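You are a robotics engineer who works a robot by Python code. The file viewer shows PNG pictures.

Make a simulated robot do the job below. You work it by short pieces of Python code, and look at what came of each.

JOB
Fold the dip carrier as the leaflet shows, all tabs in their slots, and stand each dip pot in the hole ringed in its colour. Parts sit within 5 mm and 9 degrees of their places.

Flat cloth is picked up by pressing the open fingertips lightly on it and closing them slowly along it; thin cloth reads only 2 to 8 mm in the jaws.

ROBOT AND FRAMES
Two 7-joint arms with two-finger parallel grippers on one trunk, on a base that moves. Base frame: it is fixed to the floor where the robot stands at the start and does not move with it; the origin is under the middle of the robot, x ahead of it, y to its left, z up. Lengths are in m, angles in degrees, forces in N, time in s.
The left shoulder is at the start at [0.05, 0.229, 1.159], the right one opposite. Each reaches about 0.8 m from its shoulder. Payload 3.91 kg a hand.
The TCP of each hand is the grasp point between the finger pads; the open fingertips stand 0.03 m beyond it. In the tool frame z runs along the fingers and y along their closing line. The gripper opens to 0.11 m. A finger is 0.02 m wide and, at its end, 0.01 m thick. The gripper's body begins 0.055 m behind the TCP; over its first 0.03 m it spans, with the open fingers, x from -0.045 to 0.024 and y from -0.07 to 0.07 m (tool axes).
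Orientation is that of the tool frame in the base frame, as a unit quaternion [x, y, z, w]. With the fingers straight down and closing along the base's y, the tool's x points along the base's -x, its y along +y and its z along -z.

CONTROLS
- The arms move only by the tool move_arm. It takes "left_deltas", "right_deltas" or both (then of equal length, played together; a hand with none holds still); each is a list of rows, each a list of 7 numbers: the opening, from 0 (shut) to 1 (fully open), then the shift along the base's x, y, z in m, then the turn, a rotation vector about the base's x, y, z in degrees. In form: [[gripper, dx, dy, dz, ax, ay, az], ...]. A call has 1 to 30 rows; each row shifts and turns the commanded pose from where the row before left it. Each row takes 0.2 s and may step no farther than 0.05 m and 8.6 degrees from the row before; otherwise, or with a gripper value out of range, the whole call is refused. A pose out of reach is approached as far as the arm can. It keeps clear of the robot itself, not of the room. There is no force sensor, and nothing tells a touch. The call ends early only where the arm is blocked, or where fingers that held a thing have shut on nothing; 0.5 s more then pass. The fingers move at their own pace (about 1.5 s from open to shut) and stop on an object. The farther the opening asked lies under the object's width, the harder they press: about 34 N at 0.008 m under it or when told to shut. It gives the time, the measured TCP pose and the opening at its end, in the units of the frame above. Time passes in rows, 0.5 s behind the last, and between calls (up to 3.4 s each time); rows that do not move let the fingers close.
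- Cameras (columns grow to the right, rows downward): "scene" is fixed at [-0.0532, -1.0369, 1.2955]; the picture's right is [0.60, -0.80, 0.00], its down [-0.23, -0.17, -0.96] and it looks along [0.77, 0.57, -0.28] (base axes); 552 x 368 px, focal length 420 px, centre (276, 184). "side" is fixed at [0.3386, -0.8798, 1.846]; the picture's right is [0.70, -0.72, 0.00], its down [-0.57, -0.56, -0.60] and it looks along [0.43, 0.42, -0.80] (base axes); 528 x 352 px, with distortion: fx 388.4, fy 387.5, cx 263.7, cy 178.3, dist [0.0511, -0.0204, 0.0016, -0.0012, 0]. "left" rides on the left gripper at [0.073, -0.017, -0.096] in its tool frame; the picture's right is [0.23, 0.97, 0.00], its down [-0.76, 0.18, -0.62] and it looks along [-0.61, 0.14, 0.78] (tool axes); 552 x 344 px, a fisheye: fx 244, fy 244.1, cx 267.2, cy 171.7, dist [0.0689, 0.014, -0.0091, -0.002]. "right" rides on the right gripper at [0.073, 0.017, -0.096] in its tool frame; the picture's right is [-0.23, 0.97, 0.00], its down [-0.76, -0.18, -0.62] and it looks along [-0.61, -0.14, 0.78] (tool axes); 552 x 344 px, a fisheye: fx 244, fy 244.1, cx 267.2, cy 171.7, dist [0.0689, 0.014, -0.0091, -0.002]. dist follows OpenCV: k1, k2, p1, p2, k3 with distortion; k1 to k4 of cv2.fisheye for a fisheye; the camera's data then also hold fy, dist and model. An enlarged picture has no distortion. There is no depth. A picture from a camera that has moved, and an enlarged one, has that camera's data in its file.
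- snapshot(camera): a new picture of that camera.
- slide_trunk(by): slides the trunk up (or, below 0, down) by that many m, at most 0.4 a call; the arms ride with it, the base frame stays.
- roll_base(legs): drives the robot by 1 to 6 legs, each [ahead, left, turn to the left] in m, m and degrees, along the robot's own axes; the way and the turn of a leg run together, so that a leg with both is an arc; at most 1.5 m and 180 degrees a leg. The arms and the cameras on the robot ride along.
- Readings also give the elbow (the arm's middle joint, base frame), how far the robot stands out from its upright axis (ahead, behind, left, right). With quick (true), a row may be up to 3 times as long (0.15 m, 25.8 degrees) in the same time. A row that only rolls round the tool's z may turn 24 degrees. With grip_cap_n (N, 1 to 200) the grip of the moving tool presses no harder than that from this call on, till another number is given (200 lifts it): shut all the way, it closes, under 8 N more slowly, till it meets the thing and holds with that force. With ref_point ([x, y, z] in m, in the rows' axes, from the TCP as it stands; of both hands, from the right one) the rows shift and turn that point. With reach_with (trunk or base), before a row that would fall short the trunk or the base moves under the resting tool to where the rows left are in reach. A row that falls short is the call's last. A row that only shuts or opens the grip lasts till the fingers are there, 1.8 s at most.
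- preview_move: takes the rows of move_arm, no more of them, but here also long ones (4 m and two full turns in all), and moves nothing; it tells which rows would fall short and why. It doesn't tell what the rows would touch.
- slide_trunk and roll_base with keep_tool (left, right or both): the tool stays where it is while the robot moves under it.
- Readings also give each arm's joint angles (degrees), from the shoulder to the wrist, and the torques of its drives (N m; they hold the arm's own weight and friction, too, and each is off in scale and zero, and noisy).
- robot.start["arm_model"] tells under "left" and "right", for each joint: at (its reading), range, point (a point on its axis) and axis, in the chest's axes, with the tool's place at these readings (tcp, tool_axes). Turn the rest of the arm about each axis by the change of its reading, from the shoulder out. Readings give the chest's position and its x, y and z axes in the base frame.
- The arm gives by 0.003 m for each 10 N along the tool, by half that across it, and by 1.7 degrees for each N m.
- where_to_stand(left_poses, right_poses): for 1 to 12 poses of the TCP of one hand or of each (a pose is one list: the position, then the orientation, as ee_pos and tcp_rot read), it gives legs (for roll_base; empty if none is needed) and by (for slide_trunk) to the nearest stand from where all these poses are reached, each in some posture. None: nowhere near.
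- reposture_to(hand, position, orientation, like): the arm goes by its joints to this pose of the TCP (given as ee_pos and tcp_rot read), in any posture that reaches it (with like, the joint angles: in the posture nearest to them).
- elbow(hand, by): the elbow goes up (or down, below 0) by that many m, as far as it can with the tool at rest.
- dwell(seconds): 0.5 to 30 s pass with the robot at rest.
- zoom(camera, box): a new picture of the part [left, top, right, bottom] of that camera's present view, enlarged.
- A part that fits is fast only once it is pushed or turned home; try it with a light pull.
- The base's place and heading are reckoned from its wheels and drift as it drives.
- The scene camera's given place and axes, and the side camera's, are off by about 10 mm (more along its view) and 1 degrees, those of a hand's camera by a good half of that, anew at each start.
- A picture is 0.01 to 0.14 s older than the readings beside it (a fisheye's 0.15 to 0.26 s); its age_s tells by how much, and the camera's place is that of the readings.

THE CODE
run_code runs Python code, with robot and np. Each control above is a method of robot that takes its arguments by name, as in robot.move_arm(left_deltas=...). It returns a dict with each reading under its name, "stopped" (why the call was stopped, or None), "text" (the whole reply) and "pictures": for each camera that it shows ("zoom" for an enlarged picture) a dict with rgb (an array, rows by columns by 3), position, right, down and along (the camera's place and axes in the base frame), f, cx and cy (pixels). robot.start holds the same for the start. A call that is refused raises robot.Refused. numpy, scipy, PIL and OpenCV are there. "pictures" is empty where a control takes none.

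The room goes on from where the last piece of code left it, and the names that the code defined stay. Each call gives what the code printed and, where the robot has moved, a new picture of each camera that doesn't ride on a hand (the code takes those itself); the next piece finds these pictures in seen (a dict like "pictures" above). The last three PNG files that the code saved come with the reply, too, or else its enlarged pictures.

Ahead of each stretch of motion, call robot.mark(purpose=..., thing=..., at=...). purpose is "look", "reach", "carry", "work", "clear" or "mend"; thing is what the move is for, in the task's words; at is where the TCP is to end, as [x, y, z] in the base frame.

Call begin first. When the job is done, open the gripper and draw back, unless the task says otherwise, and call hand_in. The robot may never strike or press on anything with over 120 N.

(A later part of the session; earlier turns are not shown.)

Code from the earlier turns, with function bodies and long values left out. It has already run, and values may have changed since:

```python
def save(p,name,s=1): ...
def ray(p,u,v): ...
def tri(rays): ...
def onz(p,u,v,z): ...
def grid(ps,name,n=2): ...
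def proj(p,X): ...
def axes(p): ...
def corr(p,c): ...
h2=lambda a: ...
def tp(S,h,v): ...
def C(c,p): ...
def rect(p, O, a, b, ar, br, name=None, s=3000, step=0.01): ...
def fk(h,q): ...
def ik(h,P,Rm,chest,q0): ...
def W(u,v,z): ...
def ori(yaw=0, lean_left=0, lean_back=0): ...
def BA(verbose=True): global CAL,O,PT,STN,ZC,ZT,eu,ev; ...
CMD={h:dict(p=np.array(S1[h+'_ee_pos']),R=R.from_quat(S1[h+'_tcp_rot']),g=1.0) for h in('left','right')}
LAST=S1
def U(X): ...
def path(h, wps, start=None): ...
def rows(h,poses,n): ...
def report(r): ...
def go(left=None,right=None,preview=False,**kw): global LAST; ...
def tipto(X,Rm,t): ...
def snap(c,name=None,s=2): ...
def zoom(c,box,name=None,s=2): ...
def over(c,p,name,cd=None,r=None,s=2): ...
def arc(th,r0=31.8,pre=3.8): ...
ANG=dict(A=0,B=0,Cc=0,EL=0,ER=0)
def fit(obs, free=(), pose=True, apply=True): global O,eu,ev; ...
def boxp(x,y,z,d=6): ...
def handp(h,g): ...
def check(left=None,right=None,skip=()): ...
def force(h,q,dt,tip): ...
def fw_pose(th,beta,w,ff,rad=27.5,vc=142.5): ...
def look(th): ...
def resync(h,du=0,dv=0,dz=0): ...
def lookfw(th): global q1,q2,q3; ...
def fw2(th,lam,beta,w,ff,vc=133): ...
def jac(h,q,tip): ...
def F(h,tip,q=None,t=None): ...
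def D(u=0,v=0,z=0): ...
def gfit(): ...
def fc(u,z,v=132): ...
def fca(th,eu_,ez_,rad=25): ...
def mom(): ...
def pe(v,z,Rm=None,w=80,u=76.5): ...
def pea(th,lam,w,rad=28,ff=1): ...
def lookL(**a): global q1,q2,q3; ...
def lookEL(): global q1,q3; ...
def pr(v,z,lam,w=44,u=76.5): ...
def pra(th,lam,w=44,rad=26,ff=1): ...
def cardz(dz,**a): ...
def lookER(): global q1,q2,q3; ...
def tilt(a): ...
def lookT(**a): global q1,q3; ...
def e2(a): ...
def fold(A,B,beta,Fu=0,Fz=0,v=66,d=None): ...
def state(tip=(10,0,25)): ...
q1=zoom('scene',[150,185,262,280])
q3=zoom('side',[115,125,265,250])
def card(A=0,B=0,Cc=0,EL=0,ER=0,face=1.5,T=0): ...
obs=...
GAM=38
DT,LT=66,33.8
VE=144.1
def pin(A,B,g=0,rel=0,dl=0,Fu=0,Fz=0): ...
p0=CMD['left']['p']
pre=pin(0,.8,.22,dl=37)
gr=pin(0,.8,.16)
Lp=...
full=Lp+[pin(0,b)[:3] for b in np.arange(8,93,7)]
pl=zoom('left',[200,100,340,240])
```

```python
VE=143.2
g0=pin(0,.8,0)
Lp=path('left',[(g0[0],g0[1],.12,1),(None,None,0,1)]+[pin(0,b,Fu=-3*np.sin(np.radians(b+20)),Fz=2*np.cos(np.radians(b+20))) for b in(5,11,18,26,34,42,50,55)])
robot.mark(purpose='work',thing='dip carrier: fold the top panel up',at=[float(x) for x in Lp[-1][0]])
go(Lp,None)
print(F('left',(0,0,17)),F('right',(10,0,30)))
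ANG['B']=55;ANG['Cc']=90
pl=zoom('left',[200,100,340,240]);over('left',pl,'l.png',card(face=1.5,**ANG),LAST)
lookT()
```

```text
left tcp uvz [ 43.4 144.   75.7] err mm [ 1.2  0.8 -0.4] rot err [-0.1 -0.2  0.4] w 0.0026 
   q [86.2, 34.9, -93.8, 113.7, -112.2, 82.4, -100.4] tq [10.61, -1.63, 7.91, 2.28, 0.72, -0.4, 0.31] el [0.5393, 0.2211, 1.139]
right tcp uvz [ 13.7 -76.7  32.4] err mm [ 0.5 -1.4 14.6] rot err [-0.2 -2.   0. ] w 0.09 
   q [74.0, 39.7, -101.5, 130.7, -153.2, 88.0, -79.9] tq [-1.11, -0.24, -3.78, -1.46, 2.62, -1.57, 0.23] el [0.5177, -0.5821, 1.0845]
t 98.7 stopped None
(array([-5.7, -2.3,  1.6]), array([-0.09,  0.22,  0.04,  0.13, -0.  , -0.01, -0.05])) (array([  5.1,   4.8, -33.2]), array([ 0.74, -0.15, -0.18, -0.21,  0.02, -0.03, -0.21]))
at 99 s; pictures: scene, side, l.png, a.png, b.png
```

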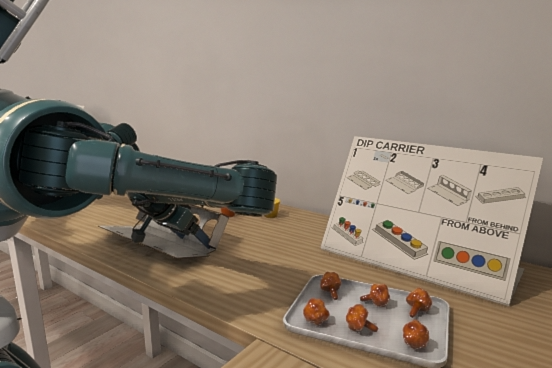

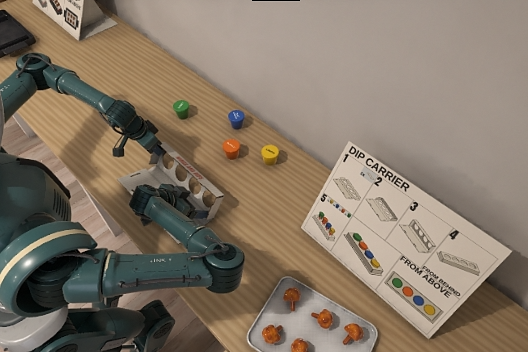

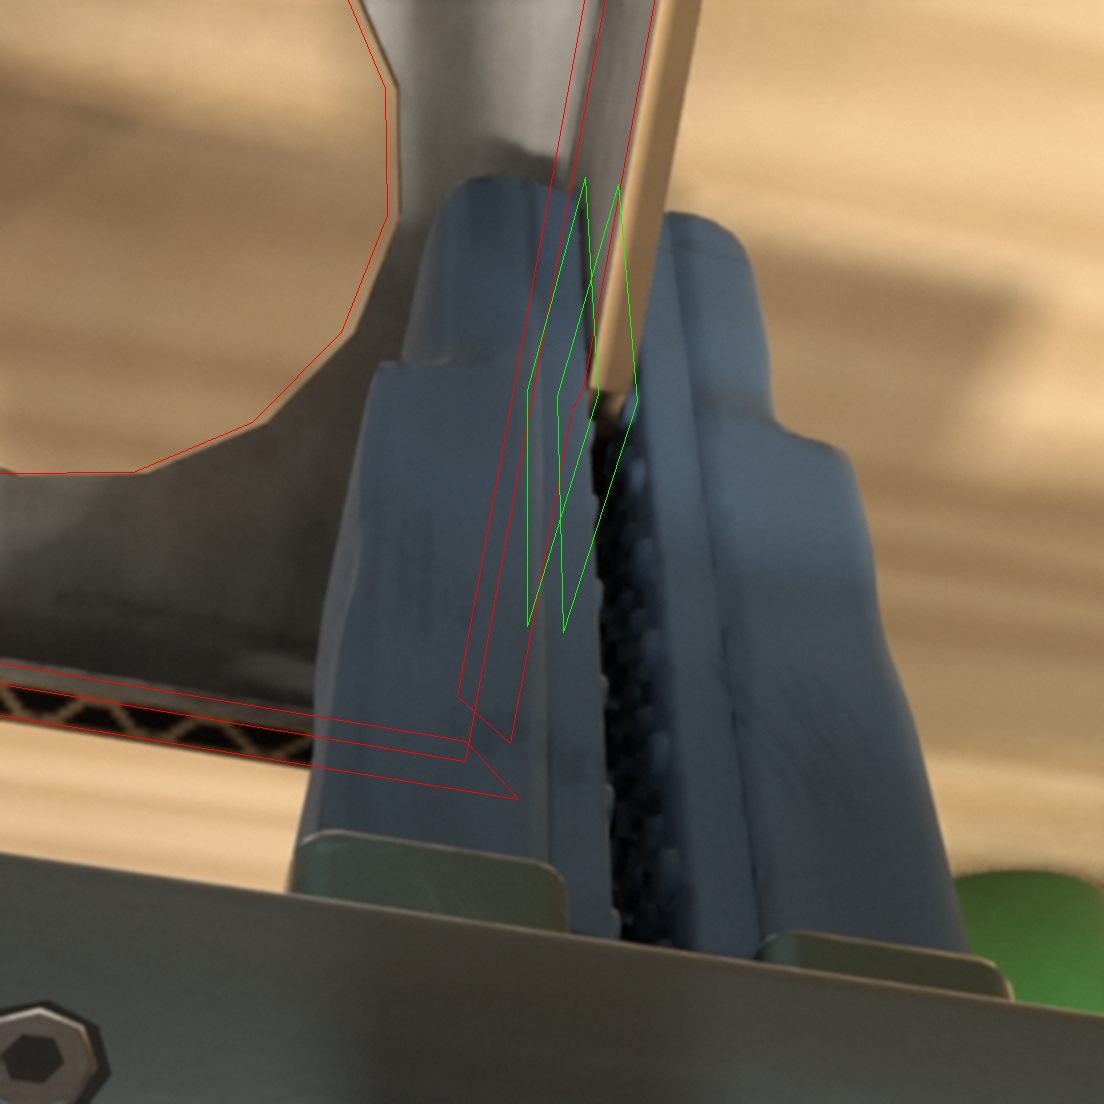

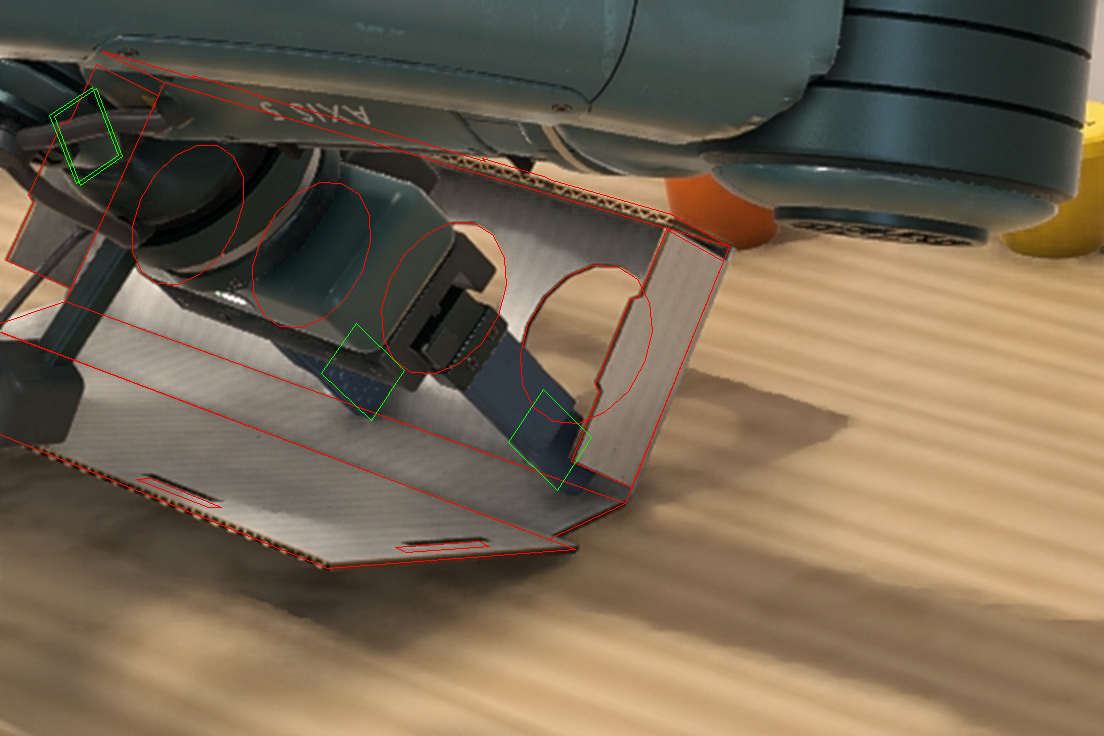

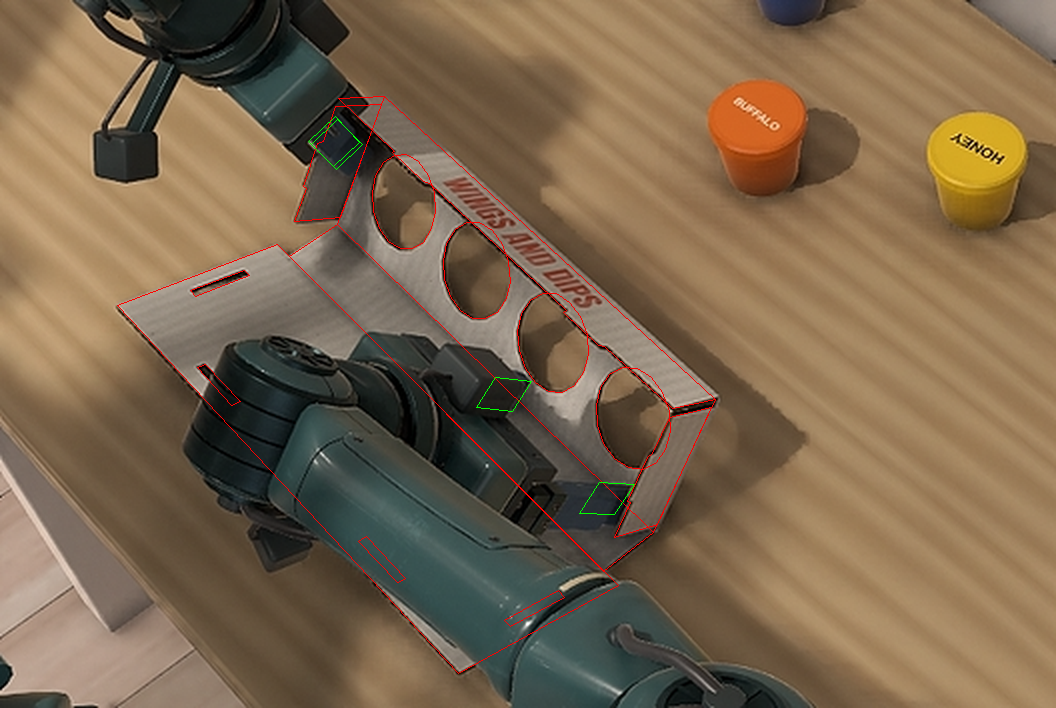

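```python
def pinF(A,B,f=8,g=0):
    c=np.array([-.4,2.3])+33.5*e2(A)+58.7*e2(A+B+19.9)
    return pin(A,B,g,Fu=-f*c[0]/c[1],Fz=-f)
RB=ori(0,0,20);VB=-81
def onbase(T,dz=0,r=86):
    c=np.array([-.4,2.3])+r*e2(180-T)+1.5*e2(90-T)
    return tipto(W(c[0],VB,c[1]+dz),RB,[10,0,30])
PB=onbase(0)
p0=CMD['right']['p']
Rp=path('right',[(p0+D(0,0,14),None,None,1),(p0+D(-14,0,32),ori(0,0,36),None,1),(onbase(17.6,14),RB,.91,3),(onbase(16),RB,.91,1),(onbase(8),RB,.91,1),(PB,RB,.91,1),(PB+D(0,0,-13),RB,.91,2)])
Lp=path('left',[pinF(0,55,6),pinF(0,57)]+[pinF(0,b) for b in(62,68,74,80,85)]+[pinF(0,89,9),pinF(0,91.5,10),pinF(0,92.5,10)])
check(Lp,Rp)
for p,Rm,g in Rp:
    t=U(p+Rm.apply([.01,0,.03]));print(np.round(t,1),round(t[2]-3.8-max(0,-t[0])*.317,1))
go(Lp,Rp,preview=True)
```

```text
hands | L finger z, body z, pots | R finger z, body z, pots
[[ 92  92  94  96  97  96  95  94  94  94]
 [ 41  40  40  40  40  39  38  37  36  35]
 [118 115 105  92  78  63  50  38  31  28]
 [181 183 186 191 195 200 204 207 209 210]
 [  2  20  27  35  44  27  16   4  -3  -9]
 [ 35  58  78  98 117 101  89  77  71  64]
 [172 187 216 245 275 275 278 279 279 278]]
[ 23.8 -75.5   2. ] -1.8
[  8.7 -75.3  19.6] 15.8
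[-21.4 -77.2  27.4] 16.8
[-51.7 -79.1  35.4] 15.3
[-81.9 -81.   43.7] 14.0
[-82.7 -81.   27.4] -2.6
[-85.4 -81.   15.8] -15.1
[-86.4 -81.    3.8] -27.4
[-86.4 -81.   -2.7] -33.9
[-86.4 -81.   -9.2] -40.4
10 every row is in reach
at 99 s; pictures: scene, side
```

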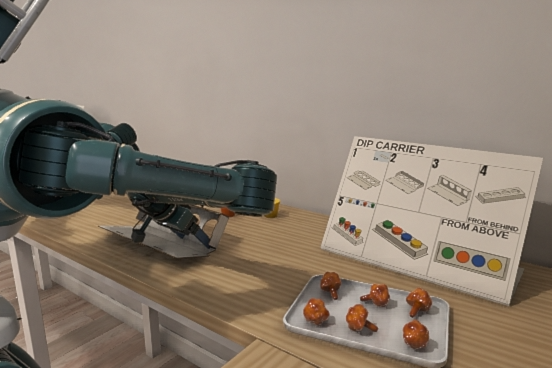

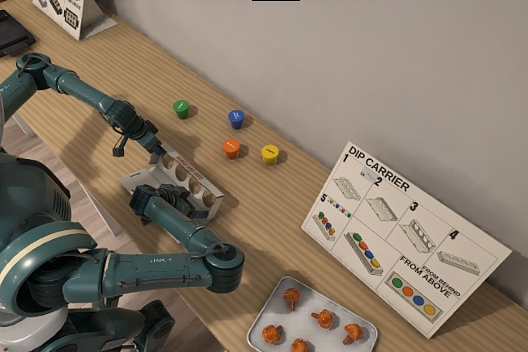

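```python
Rp=path('right',[(p0+D(0,0,21),None,None,1),(p0+D(-12,0,35),ori(0,0,36),None,1),(onbase(17.6,14),RB,.91,3),(onbase(16),RB,.91,1),(onbase(8),RB,.91,1),(PB,RB,.91,1),(PB+D(0,0,-13),RB,.91,2)])
robot.mark(purpose='work',thing='dip carrier: fold the top panel up to 90 degrees, base held down',at=[float(x) for x in Lp[-1][0]])
go(Lp,Rp)
print(F('left',(0,0,17)),F('right',(10,0,30)))
ANG.update(B=92,T=0)
pl=zoom('left',[170,20,370,220]);over('left',pl,'l.png',card(face=1.5,**ANG),LAST)
lookT()
```

```text
left tcp uvz [ -3.6 144.1  68.6] err mm [0.6 0.9 7.8] rot err [-0.3 -1.4  0.6] w 0.0026 
   q [92.5, 28.3, -123.9, 136.8, -163.9, 93.0, -58.4] tq [3.34, -1.46, 2.02, 1.5, 1.66, -1.97, 0.3] el [0.5565, 0.1931, 1.1598]
right tcp uvz [-86.7 -82.9  34.4] err mm [ 0.6 -1.9 12. ] rot err [-0.1 -1.1 -0.1] w 0.1 
   q [73.0, 41.3, -97.5, 141.9, -132.9, 93.6, -77.0] tq [-0.01, 0.9, -4.36, -1.2, 1.75, -1.27, 0.03] el [0.5144, -0.5868, 1.0854]
t 101.1 stopped None
(array([ -0.7,  -3.5, -18.1]), array([-0.95,  0.23, -0.41,  0.28, -0.07,  0.02, -0.04])) (array([  0.4,   3.5, -36.3]), array([-0.06, -0.66,  0.13, -0.4 ,  0.01,  0.01, -0.02]))
at 101 s; pictures: scene, side, l.png, a.png, b.png
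```

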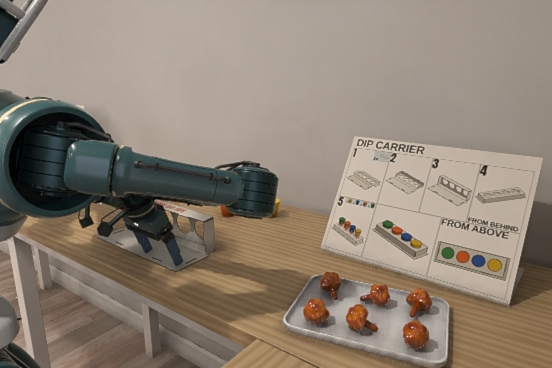

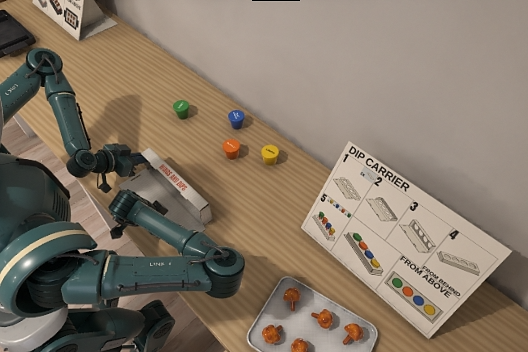

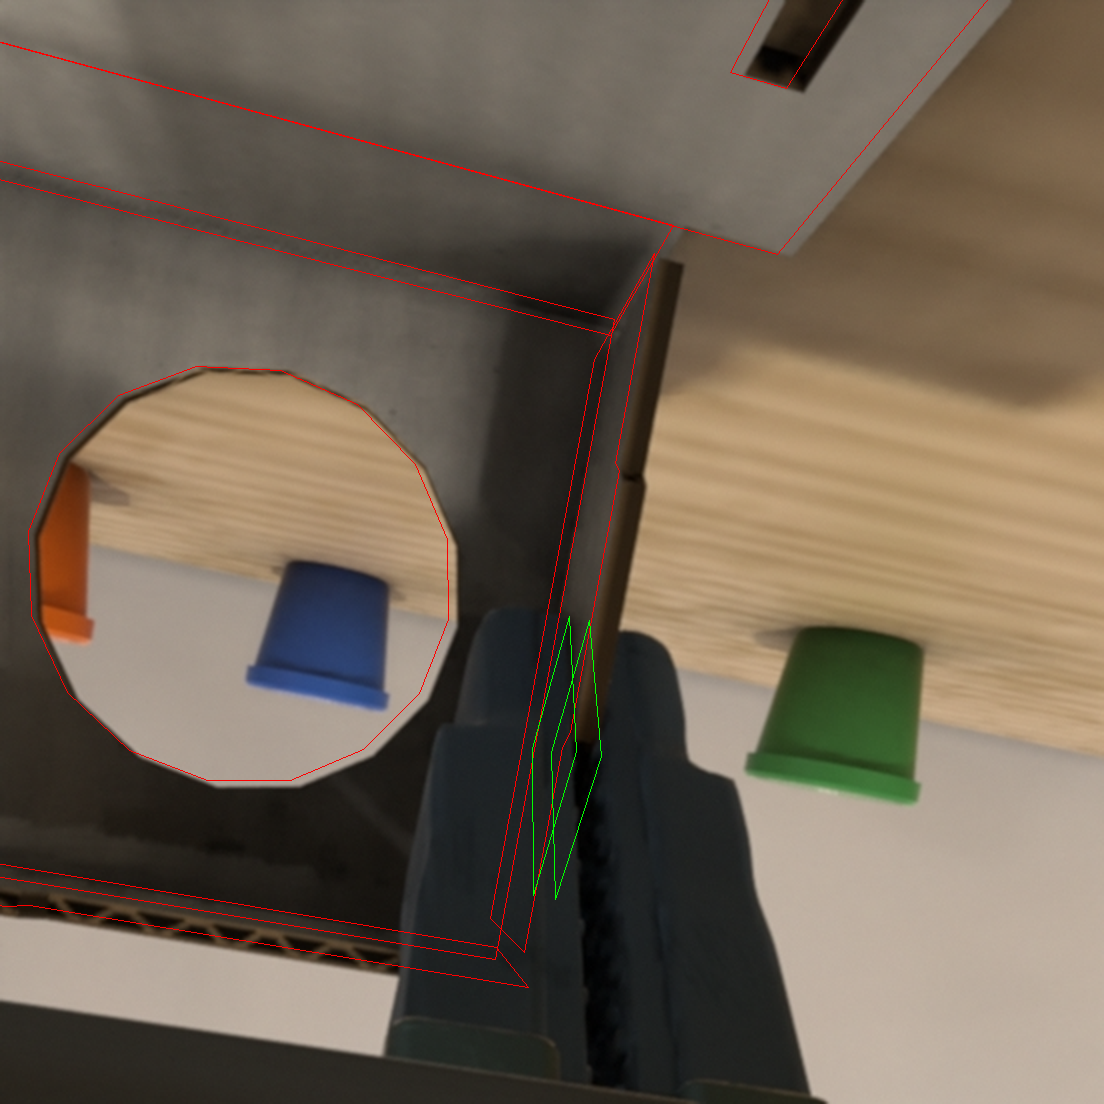

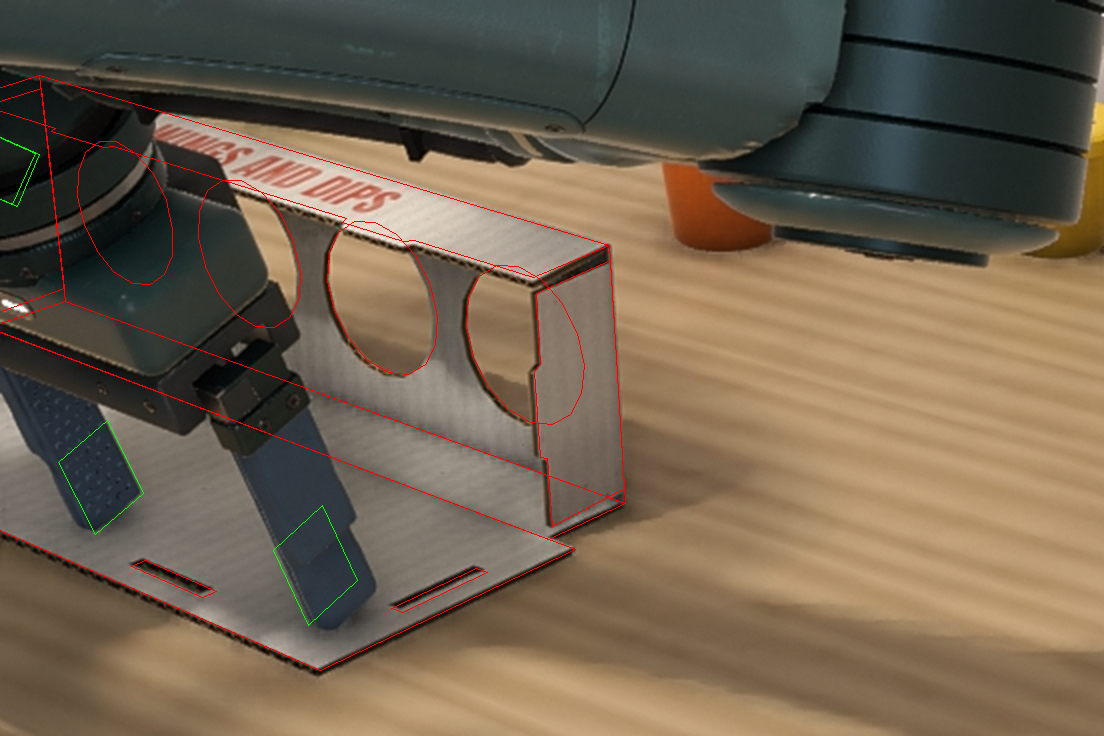

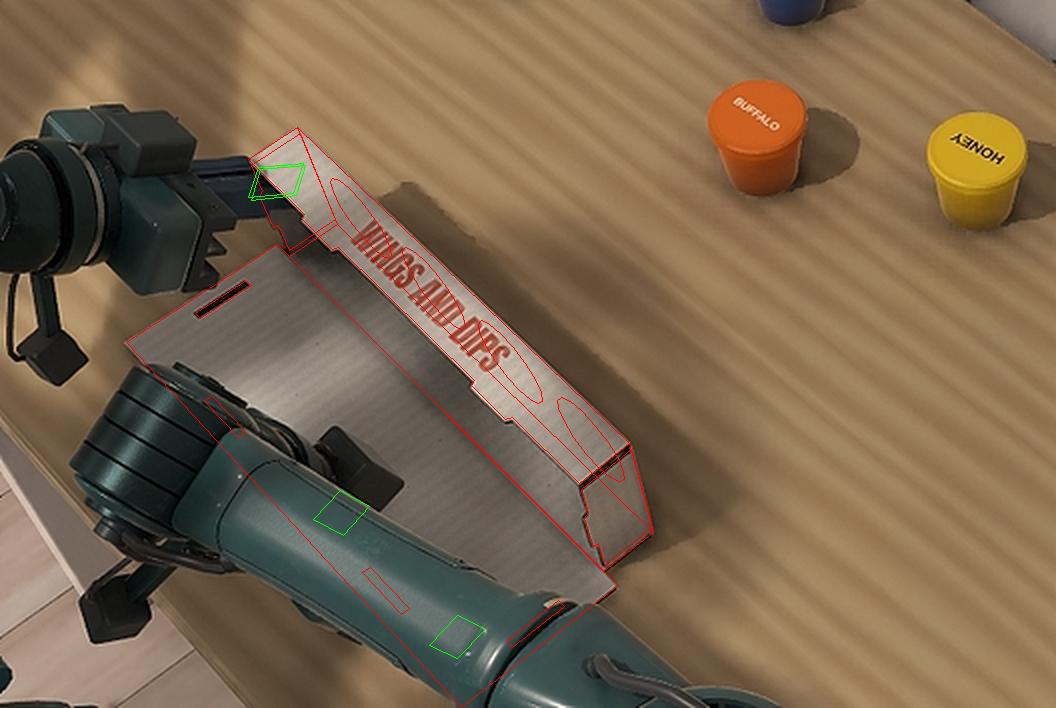

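```python
VE=143.8
e=pin(13,49,0)
zt=e[1].apply([0,0,1]);RL=ori(0,0,20)
Lp=path('left',[pinF(1,87,7),pinF(3,78,5),pinF(7,67,3),pinF(11,56,1),e,(None,None,.16,1),(e[0]-zt*.03,None,.2,1),(e[0]-zt*.060,RL,1,1),
  (tipto(W(72,105,116),RL,[10,0,30]),RL,1,2),(tipto(W(88,66,100),RL,[10,0,30]),RL,1,2)])
check(Lp,None)
for p,Rm,g in Lp: print(np.round(U(p+Rm.apply([.01,0,.03])),1),np.round(U(p+Rm.apply([-.01,0,.03])),1))
for A,B in((13,42),(13,49),(17,55)): print(np.round(card(A,B,90,90,90,-1.5)['front'][3],1),np.round(card(A,B,90,90,90,-1.5)['front'][0],1))
go(Lp,None,preview=True)
```

```text
hands | L finger z, body z, pots | R finger z, body z, pots
[[ 97  98 104 116 124 124 124 128 117 114 102  92]
 [ 39  43  47  51  53  53  80 107 112 116 108 100]
 [ 43  64  85 105 118 118 145 181 185 190 182 174]
 [206 200 195 189 185 181 194 197 173 144 130 119]
 [ -9  -9  -9  -9  -9  -9  -9  -9  -9  -9  -9  -9]
 [ 64  64  64  64  64  64  64  64  64  64  64  64]
 [278 278 278 278 278 278 278 278 278 278 278 278]]
[ 17.5 143.8  38.9] [ 30.4 143.8  54.2]
[ 22.5 143.8  42.8] [ 37.1 143.8  56.4]
[ 27.6 143.8  47.2] [ 43.8 143.8  58.9]
[ 32.8 143.8  51. ] [ 50.3 143.8  60.7]
[ 36.4 143.8  52.5] [ 54.7 143.8  60.6]
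[ 36.4 143.8  52.5] [ 54.7 143.8  60.6]
[ 24.2 143.8  79.9] [ 42.5 143.8  88. ]
[  9.8 143.8 107.2] [ 28.6 143.8 114. ]
[ 40.9 124.4 111.6] [ 59.7 124.4 118.4]
[ 72. 105. 116.] [ 90.8 105.  122.8]
[ 80.   85.5 108. ] [ 98.8  85.5 114.8]
[ 88.  66. 100.] [106.8  66.  106.8]
[ 55.  -89.  102.1] [  83.5 -143.7   82.2]
[ 43.4 -89.  104.2] [  74.2 -143.7   87.9]
[ 26.1 -89.  107. ] [  59.2 -143.7   96.2]
12 every row is in reach
at 101 s; pictures: scene, side
```

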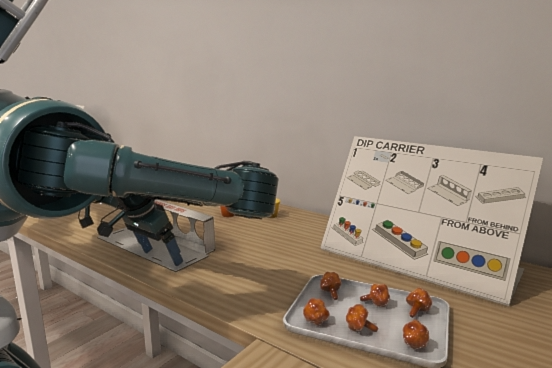

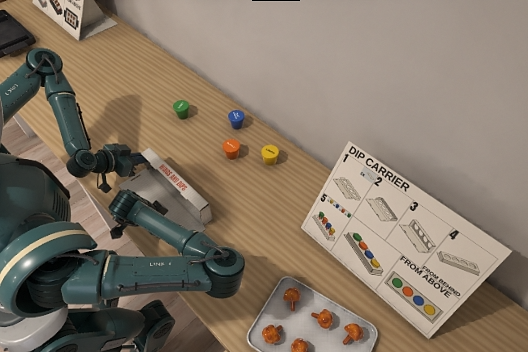

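```python
Lp=path('left',[pinF(1,87,7),pinF(3,78,5),pinF(7,67,3),pinF(11,56,1),e,(None,None,.16,1),(e[0]-zt*.033,None,.2,1),(e[0]-zt*.067,RL,1,1),
  (tipto(W(72,105,118),RL,[10,0,30]),RL,1,2),(tipto(W(88,66,100),RL,[10,0,30]),RL,1,2)])
robot.mark(purpose='reach',thing='dip carrier: outer edge of the top panel',at=[float(x) for x in Lp[-1][0]])
go(Lp,None)
print(F('left',(10,0,25)),F('right',(10,0,30)))
ANG.update(A=13,B=49,T=0)
lookT()
pl=zoom('left',[150,5,480,200]);over('left',pl,'l.png',card(face=-1.5,**ANG),LAST)
```

```text
left tcp uvz [ 88.2  68.2 131.3] err mm [ 1.1  2.2 -0.3] rot err [0.4 0.1 0.6] w 0.1098 
   q [104.2, 17.5, -105.0, 98.4, -98.0, 74.3, -98.6] tq [12.42, 0.5, 8.02, -1.77, -0.48, -0.16, 0.3] el [0.5688, 0.1328, 1.2258]
right tcp uvz [-86.5 -82.9  34.4] err mm [ 0.8 -1.9 12. ] rot err [ 0.  -0.7  0. ] w 0.1 
   q [73.0, 41.3, -97.4, 141.9, -132.6, 93.6, -77.0] tq [-0.35, 0.88, -4.06, -2.17, 1.26, -1.28, -0.02] el [0.5144, -0.5868, 1.0854]
t 104.0 stopped None
(array([ 0.4, -0.2, -0. ]), array([ 0.15,  0.33, -0.08,  0.11,  0.01, -0.02, -0.04])) (array([  3.3,   4. , -38.8]), array([ 0.53, -0.43, -0.04, -0.49,  0.02,  0.01,  0.03]))
at 104 s; pictures: scene, side, a.png, b.png, l.png
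```

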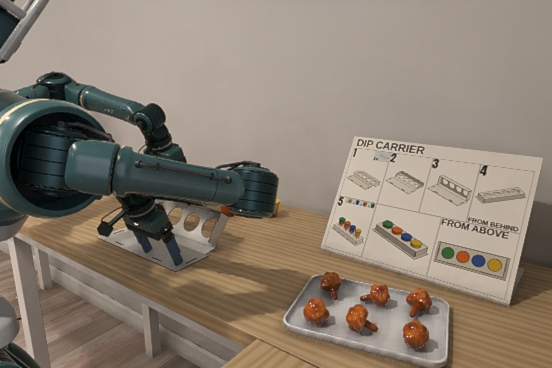

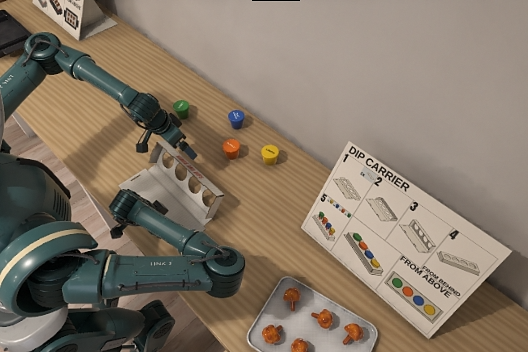

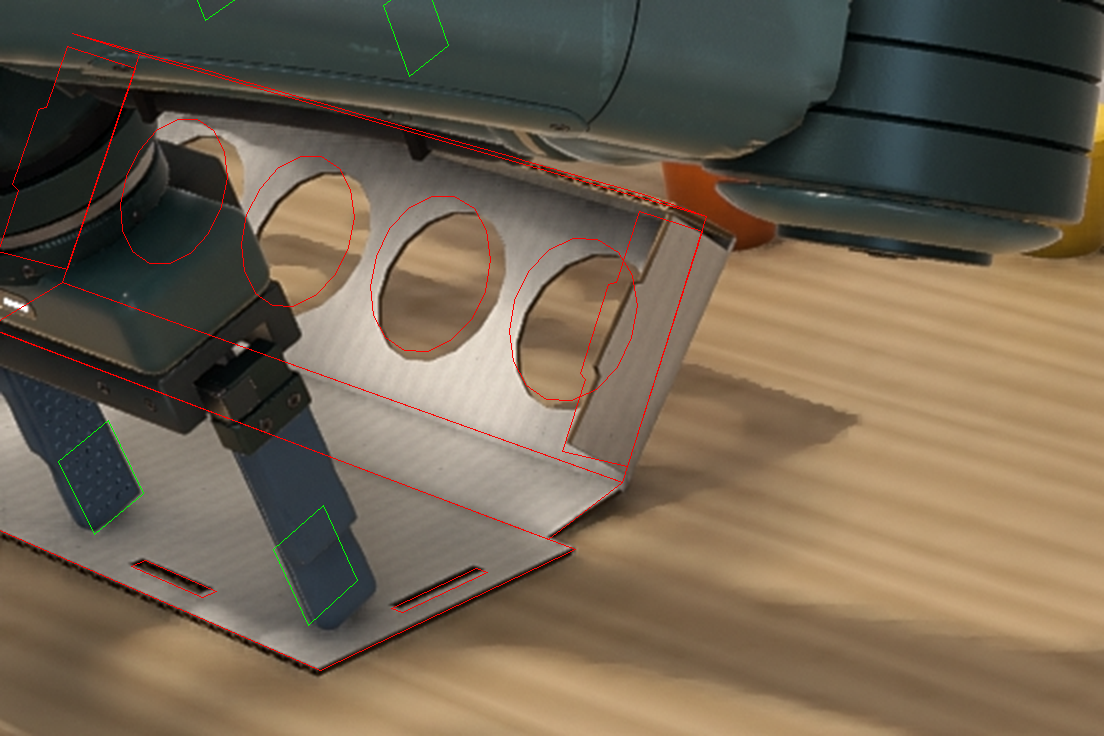

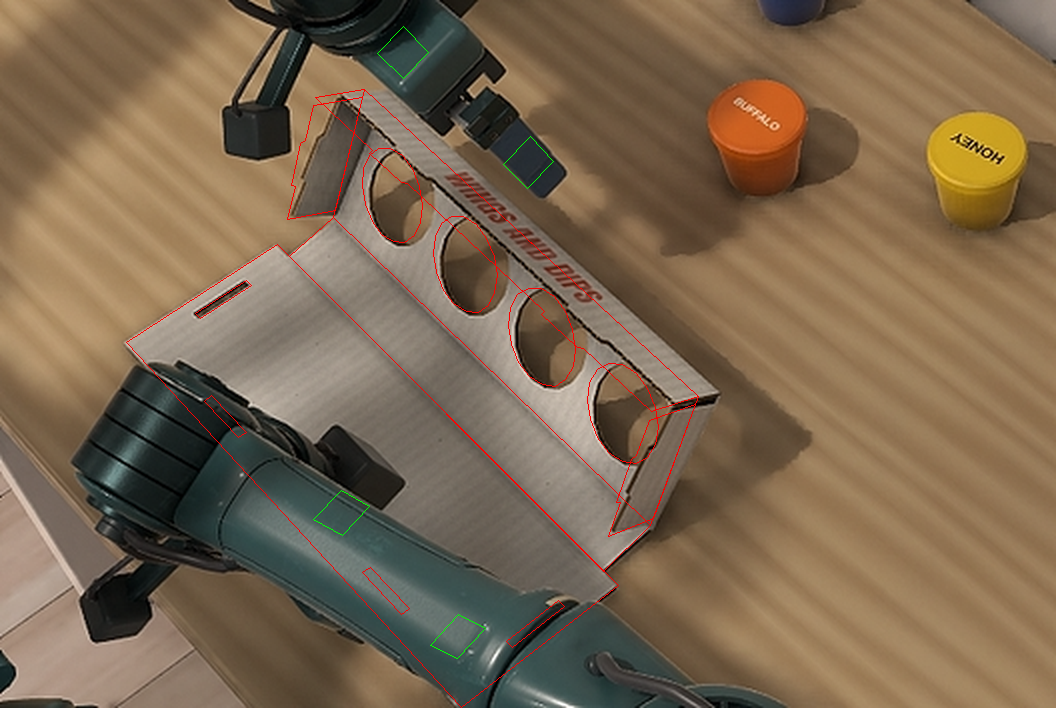

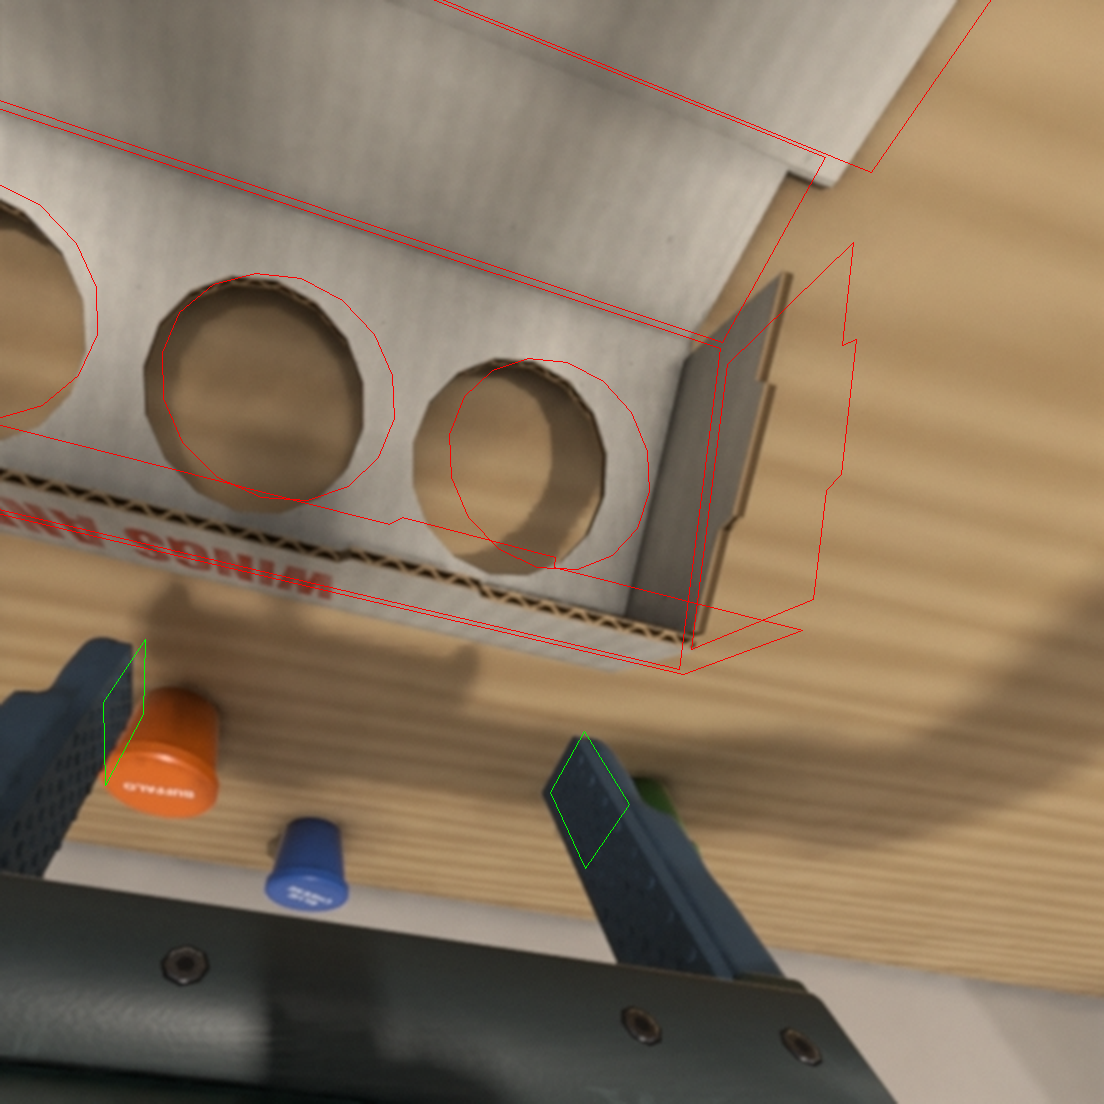

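```python
obs=[('scene',q1,'base',1,1,(573,548)),('scene',q1,'base',0,1,(318,669)),('scene',q1,'end-1',1,0,(568,441)),('scene',q1,'front',1,0,(672,208)),('scene',q1,'front',0,0,(734,240)),('scene',q1,'back',1,0,(624,488)),
('side',q3,'base',2,1,(277,246)),('side',q3,'base',3,1,(125,343)),('side',q3,'end1',1,0,(295,217)),('side',q3,'front',10,0,(341,97)),('side',q3,'front',1,0,(672,405)),('side',q3,'front',0,0,(718,395))]
fit(obs,free=('A','B'))
OV=14
cs=[(10,45),(17,56),(25,67),(32,77)]
first=fold(ANG['A'],ANG['B'],20)
wps=[(first[0]+D(6,0,14),RL,1,1),(first[0]+D(4,0,0),RL,1,1)]+[fold(A,B,20,Fu=-f) for (A,B),f in zip(cs[1:],(1,1.5,2))]+[fold(39,84,20,-2.3,-1.5,d=76),fold(46,89,20,-2.3,-2.3,d=76)]
Lp=path('left',wps)
for p,Rm,g in Lp: print(np.round(U(p+Rm.apply([.01,0,.03])),1))
rest=[fold(A,B,20,0,-3,d=76)[:3] for A,B in((54,92),(62,92),(70,92),(80,91),(90,90))]
check(Lp+rest,None)
go(Lp+rest,None,preview=True)
```

```text
shift [-1.3557 -0.9007 -0.1449] {'A': 8.5, 'B': 44.6} res [ 0.   0.1 -0.4  0.1  0.8  2.9  1.7 -3.  -0.7 -1.3 -0.7  2.  -0.3 -0.4  0.  -0.3 -1.2 -0.1 -0.3 -2.   1.2 -0.3 -0.6  0.9]
[ 0.6223 -0.213   0.8622] -1.6869662659384834
[97.3 66.  79. ]
[95.3 66.  65. ]
[62.5 66.  84.2]
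[31.6 66.  92.8]
[ 3.6 66.  91.9]
[-16.   66.   87.5]
[-31.3  66.   80.3]
hands | L finger z, body z, pots | R finger z, body z, pots
[[ 92  87  67  55  52  50  38  26  20  14  10   7]
 [ 79  65  84  93  92  88  80  72  65  57  47  36]
 [153 139 158 166 166 161 154 145 139 131 121 110]
 [103 100 137 169 196 214 228 238 247 255 263 270]
 [ -9  -9  -9  -9  -9  -9  -9  -9  -9  -9  -9  -9]
 [ 64  64  64  64  64  64  64  64  64  64  64  64]
 [278 278 278 278 278 278 278 278 278 278 278 278]]
12 every row is in reach
at 104 s; pictures: scene, side
```

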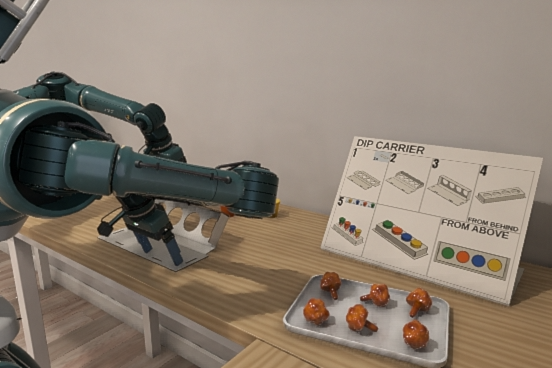

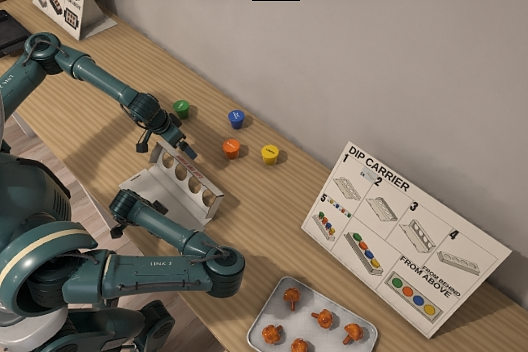

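```python
wps=[(first[0]+D(6,0,14),RL,1,1),(first[0]+D(3,0,-1),RL,1,1)]+[fold(A,B,20,Fu=-f) for A,B,f in((13,51,.7),(19,59,1.2),(25,68,1.6),(32,77,2))]+[fold(39,84,20,-2.3,-1.5,d=76),fold(46,89,20,-2.3,-2.3,d=76)]
Lp=path('left',wps)
robot.mark(purpose='work',thing='dip carrier: fold the back wall so the top comes over the base',at=[float(x) for x in Lp[-1][0]])
go(Lp,None)
ANG.update(A=46,B=89)
state((10,0,30))
lookT()
pl=zoom('left',[150,5,480,200]);over('left',pl,'l.png',card(face=-1.5,**ANG),LAST)
```

```text
left tcp uvz [-29.3  67.6 113.3] err mm [2.9 1.6 1.4] rot err [ 0.1 -0.3  0.3] w 0.1098 
   q [105.7, 19.0, -106.2, 123.2, -103.6, 77.3, -75.2] tq [9.39, 0.96, 6.86, -0.72, 0.03, -0.02, 0.3] el [0.5638, 0.1433, 1.2364]
right tcp uvz [-84.9 -82.3  34.4] err mm [ 0.8 -1.9 12. ] rot err [ 0.  -0.7  0. ] w 0.1 
   q [73.0, 41.3, -97.4, 142.0, -132.7, 93.5, -77.0] tq [-0.19, 0.89, -3.97, -1.82, 1.36, -1.14, 0.05] el [0.5144, -0.5868, 1.0854]
t 106.0 stopped None
corner in tool [17.3 -1.6 18.3]
tip [-28.3  81.7] d,n [75.3  2.9]
F [-1.8  0.4 -0.7] MA 0.16274055615008803 MB 0.13537410497693086
at 106 s; pictures: scene, side, a.png, b.png, l.png
```

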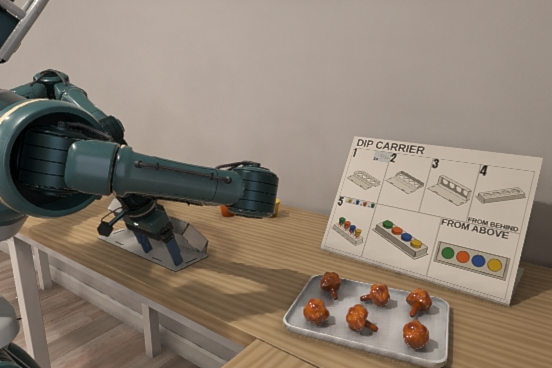

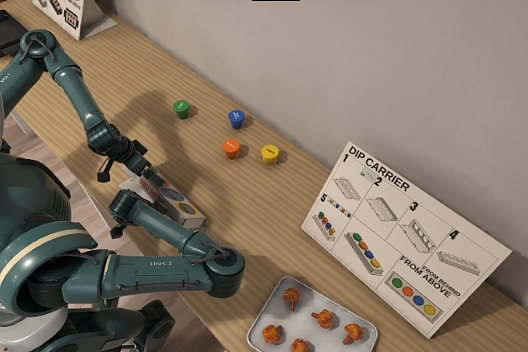

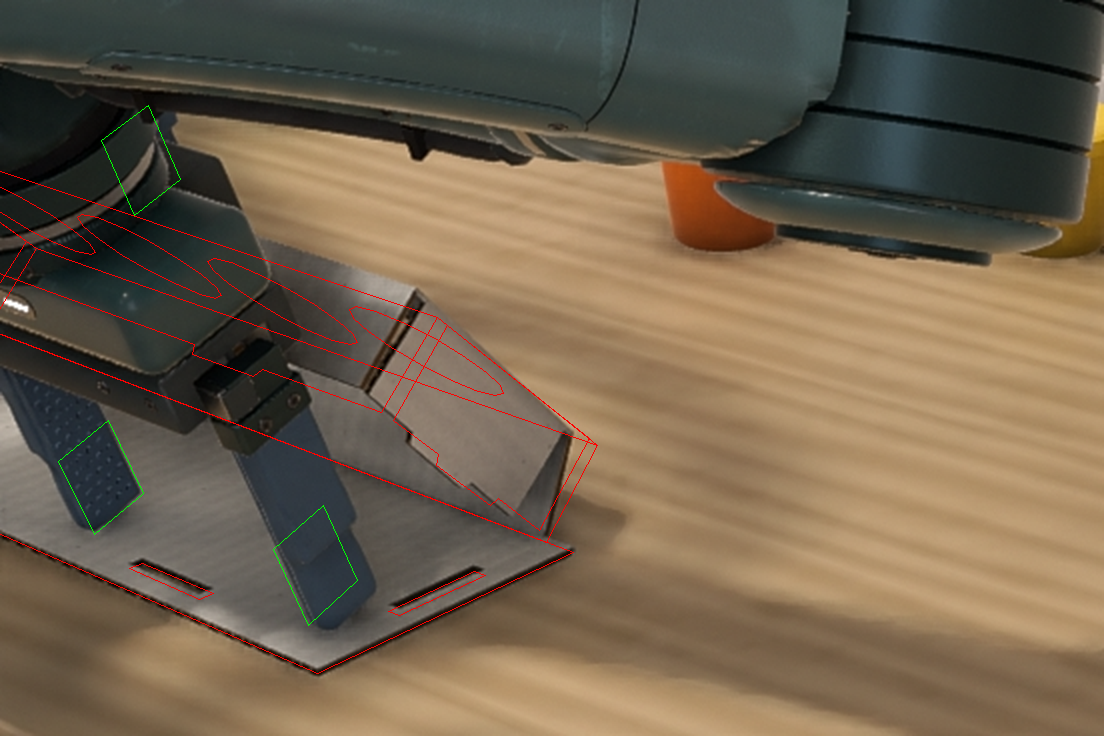

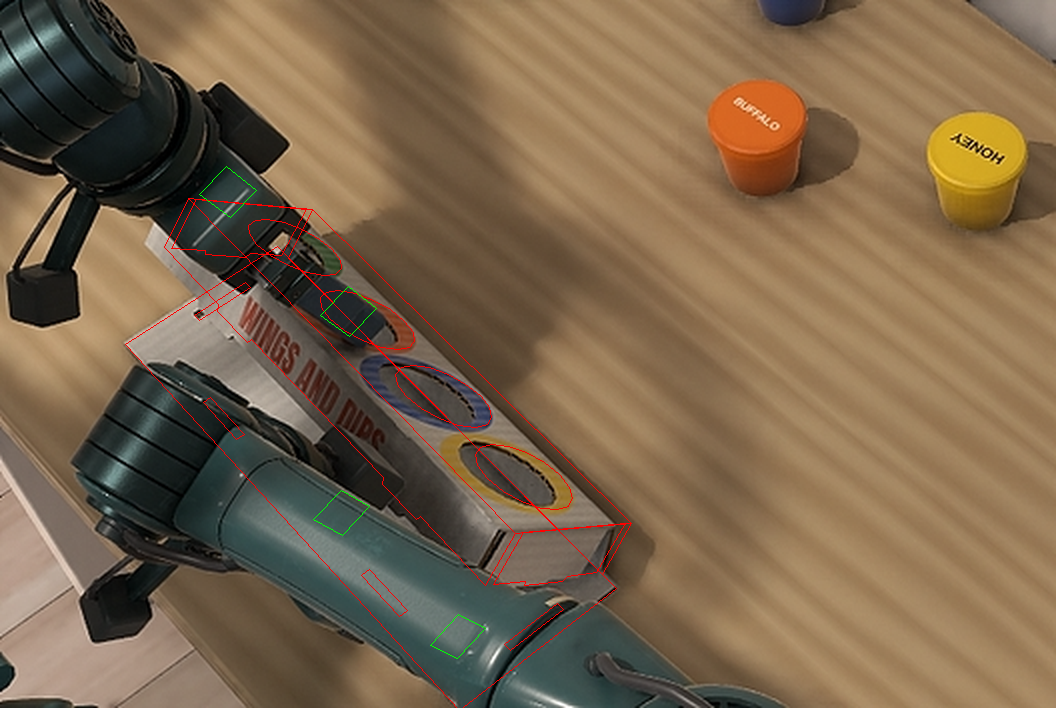

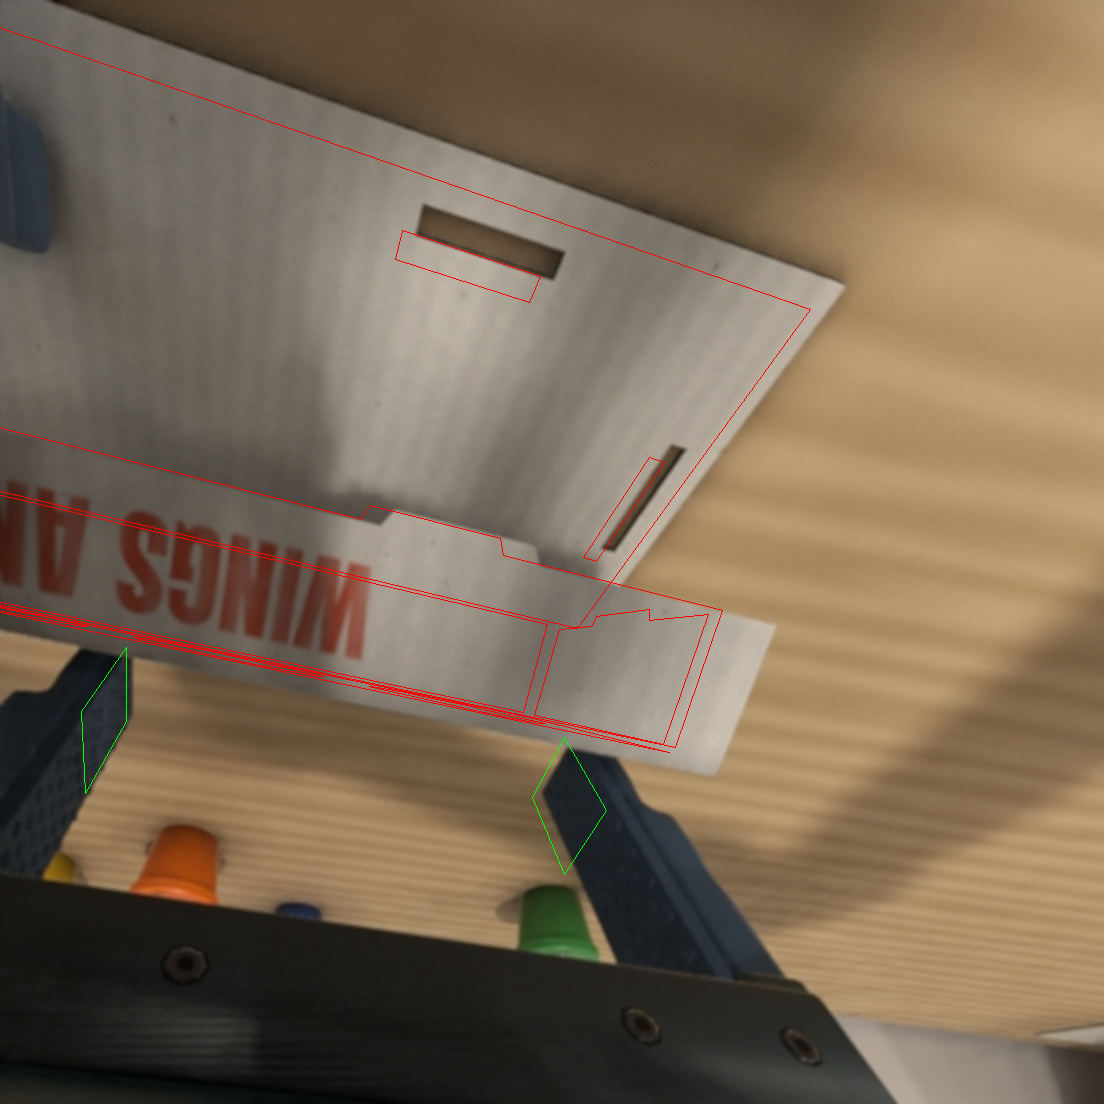

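```python
obs=[('scene',q1,'base',1,1,(573,548)),('scene',q1,'base',0,1,(318,669)),('scene',q1,'end-1',6,-1,(373,396)),('scene',q1,'front',1,-1,(361,387)),('scene',q1,'front',0,-1,(415,288)),('scene',q1,'back',1,0,(570,434)),
('side',q3,'base',1,1,(615,587)),('side',q3,'base',3,1,(125,343)),('side',q3,'front',10,-1,(145,243)),('side',q3,'front',0,-1,(499,531)),('side',q3,'back',1,-1,(614,524))]
fit(obs,free=('A','B'))
state((10,0,30))
lookT()
pl=zoom('left',[150,5,480,200]);over('left',pl,'l.png',card(face=-1.5,**ANG),LAST);print(pl.get('age_s'))
```

```text
shift [-0.0244  0.5496  0.14  ] {'A': 66.2, 'B': 66.1} res [-0.2 -0.4 -0.2 -0.3  0.4  0.2 -2.4 -1.7  0.1  1.   2.   0.8  0.5 -0.5 -0.5 -0.2 -1.2  0.1  0.1 -0.3  1.7  0.9]
[ 0.6223 -0.2124  0.8622] -1.5469836715737648
corner in tool [20.4 -1.2  7.1]
tip [-28.1  81.7] d,n [63.8  2.3]
F [-1.8  0.4 -0.7] MA 0.16260852372413892 MB 0.11664702009333068
0.225
at 106 s; pictures: a.png, b.png, l.png
```

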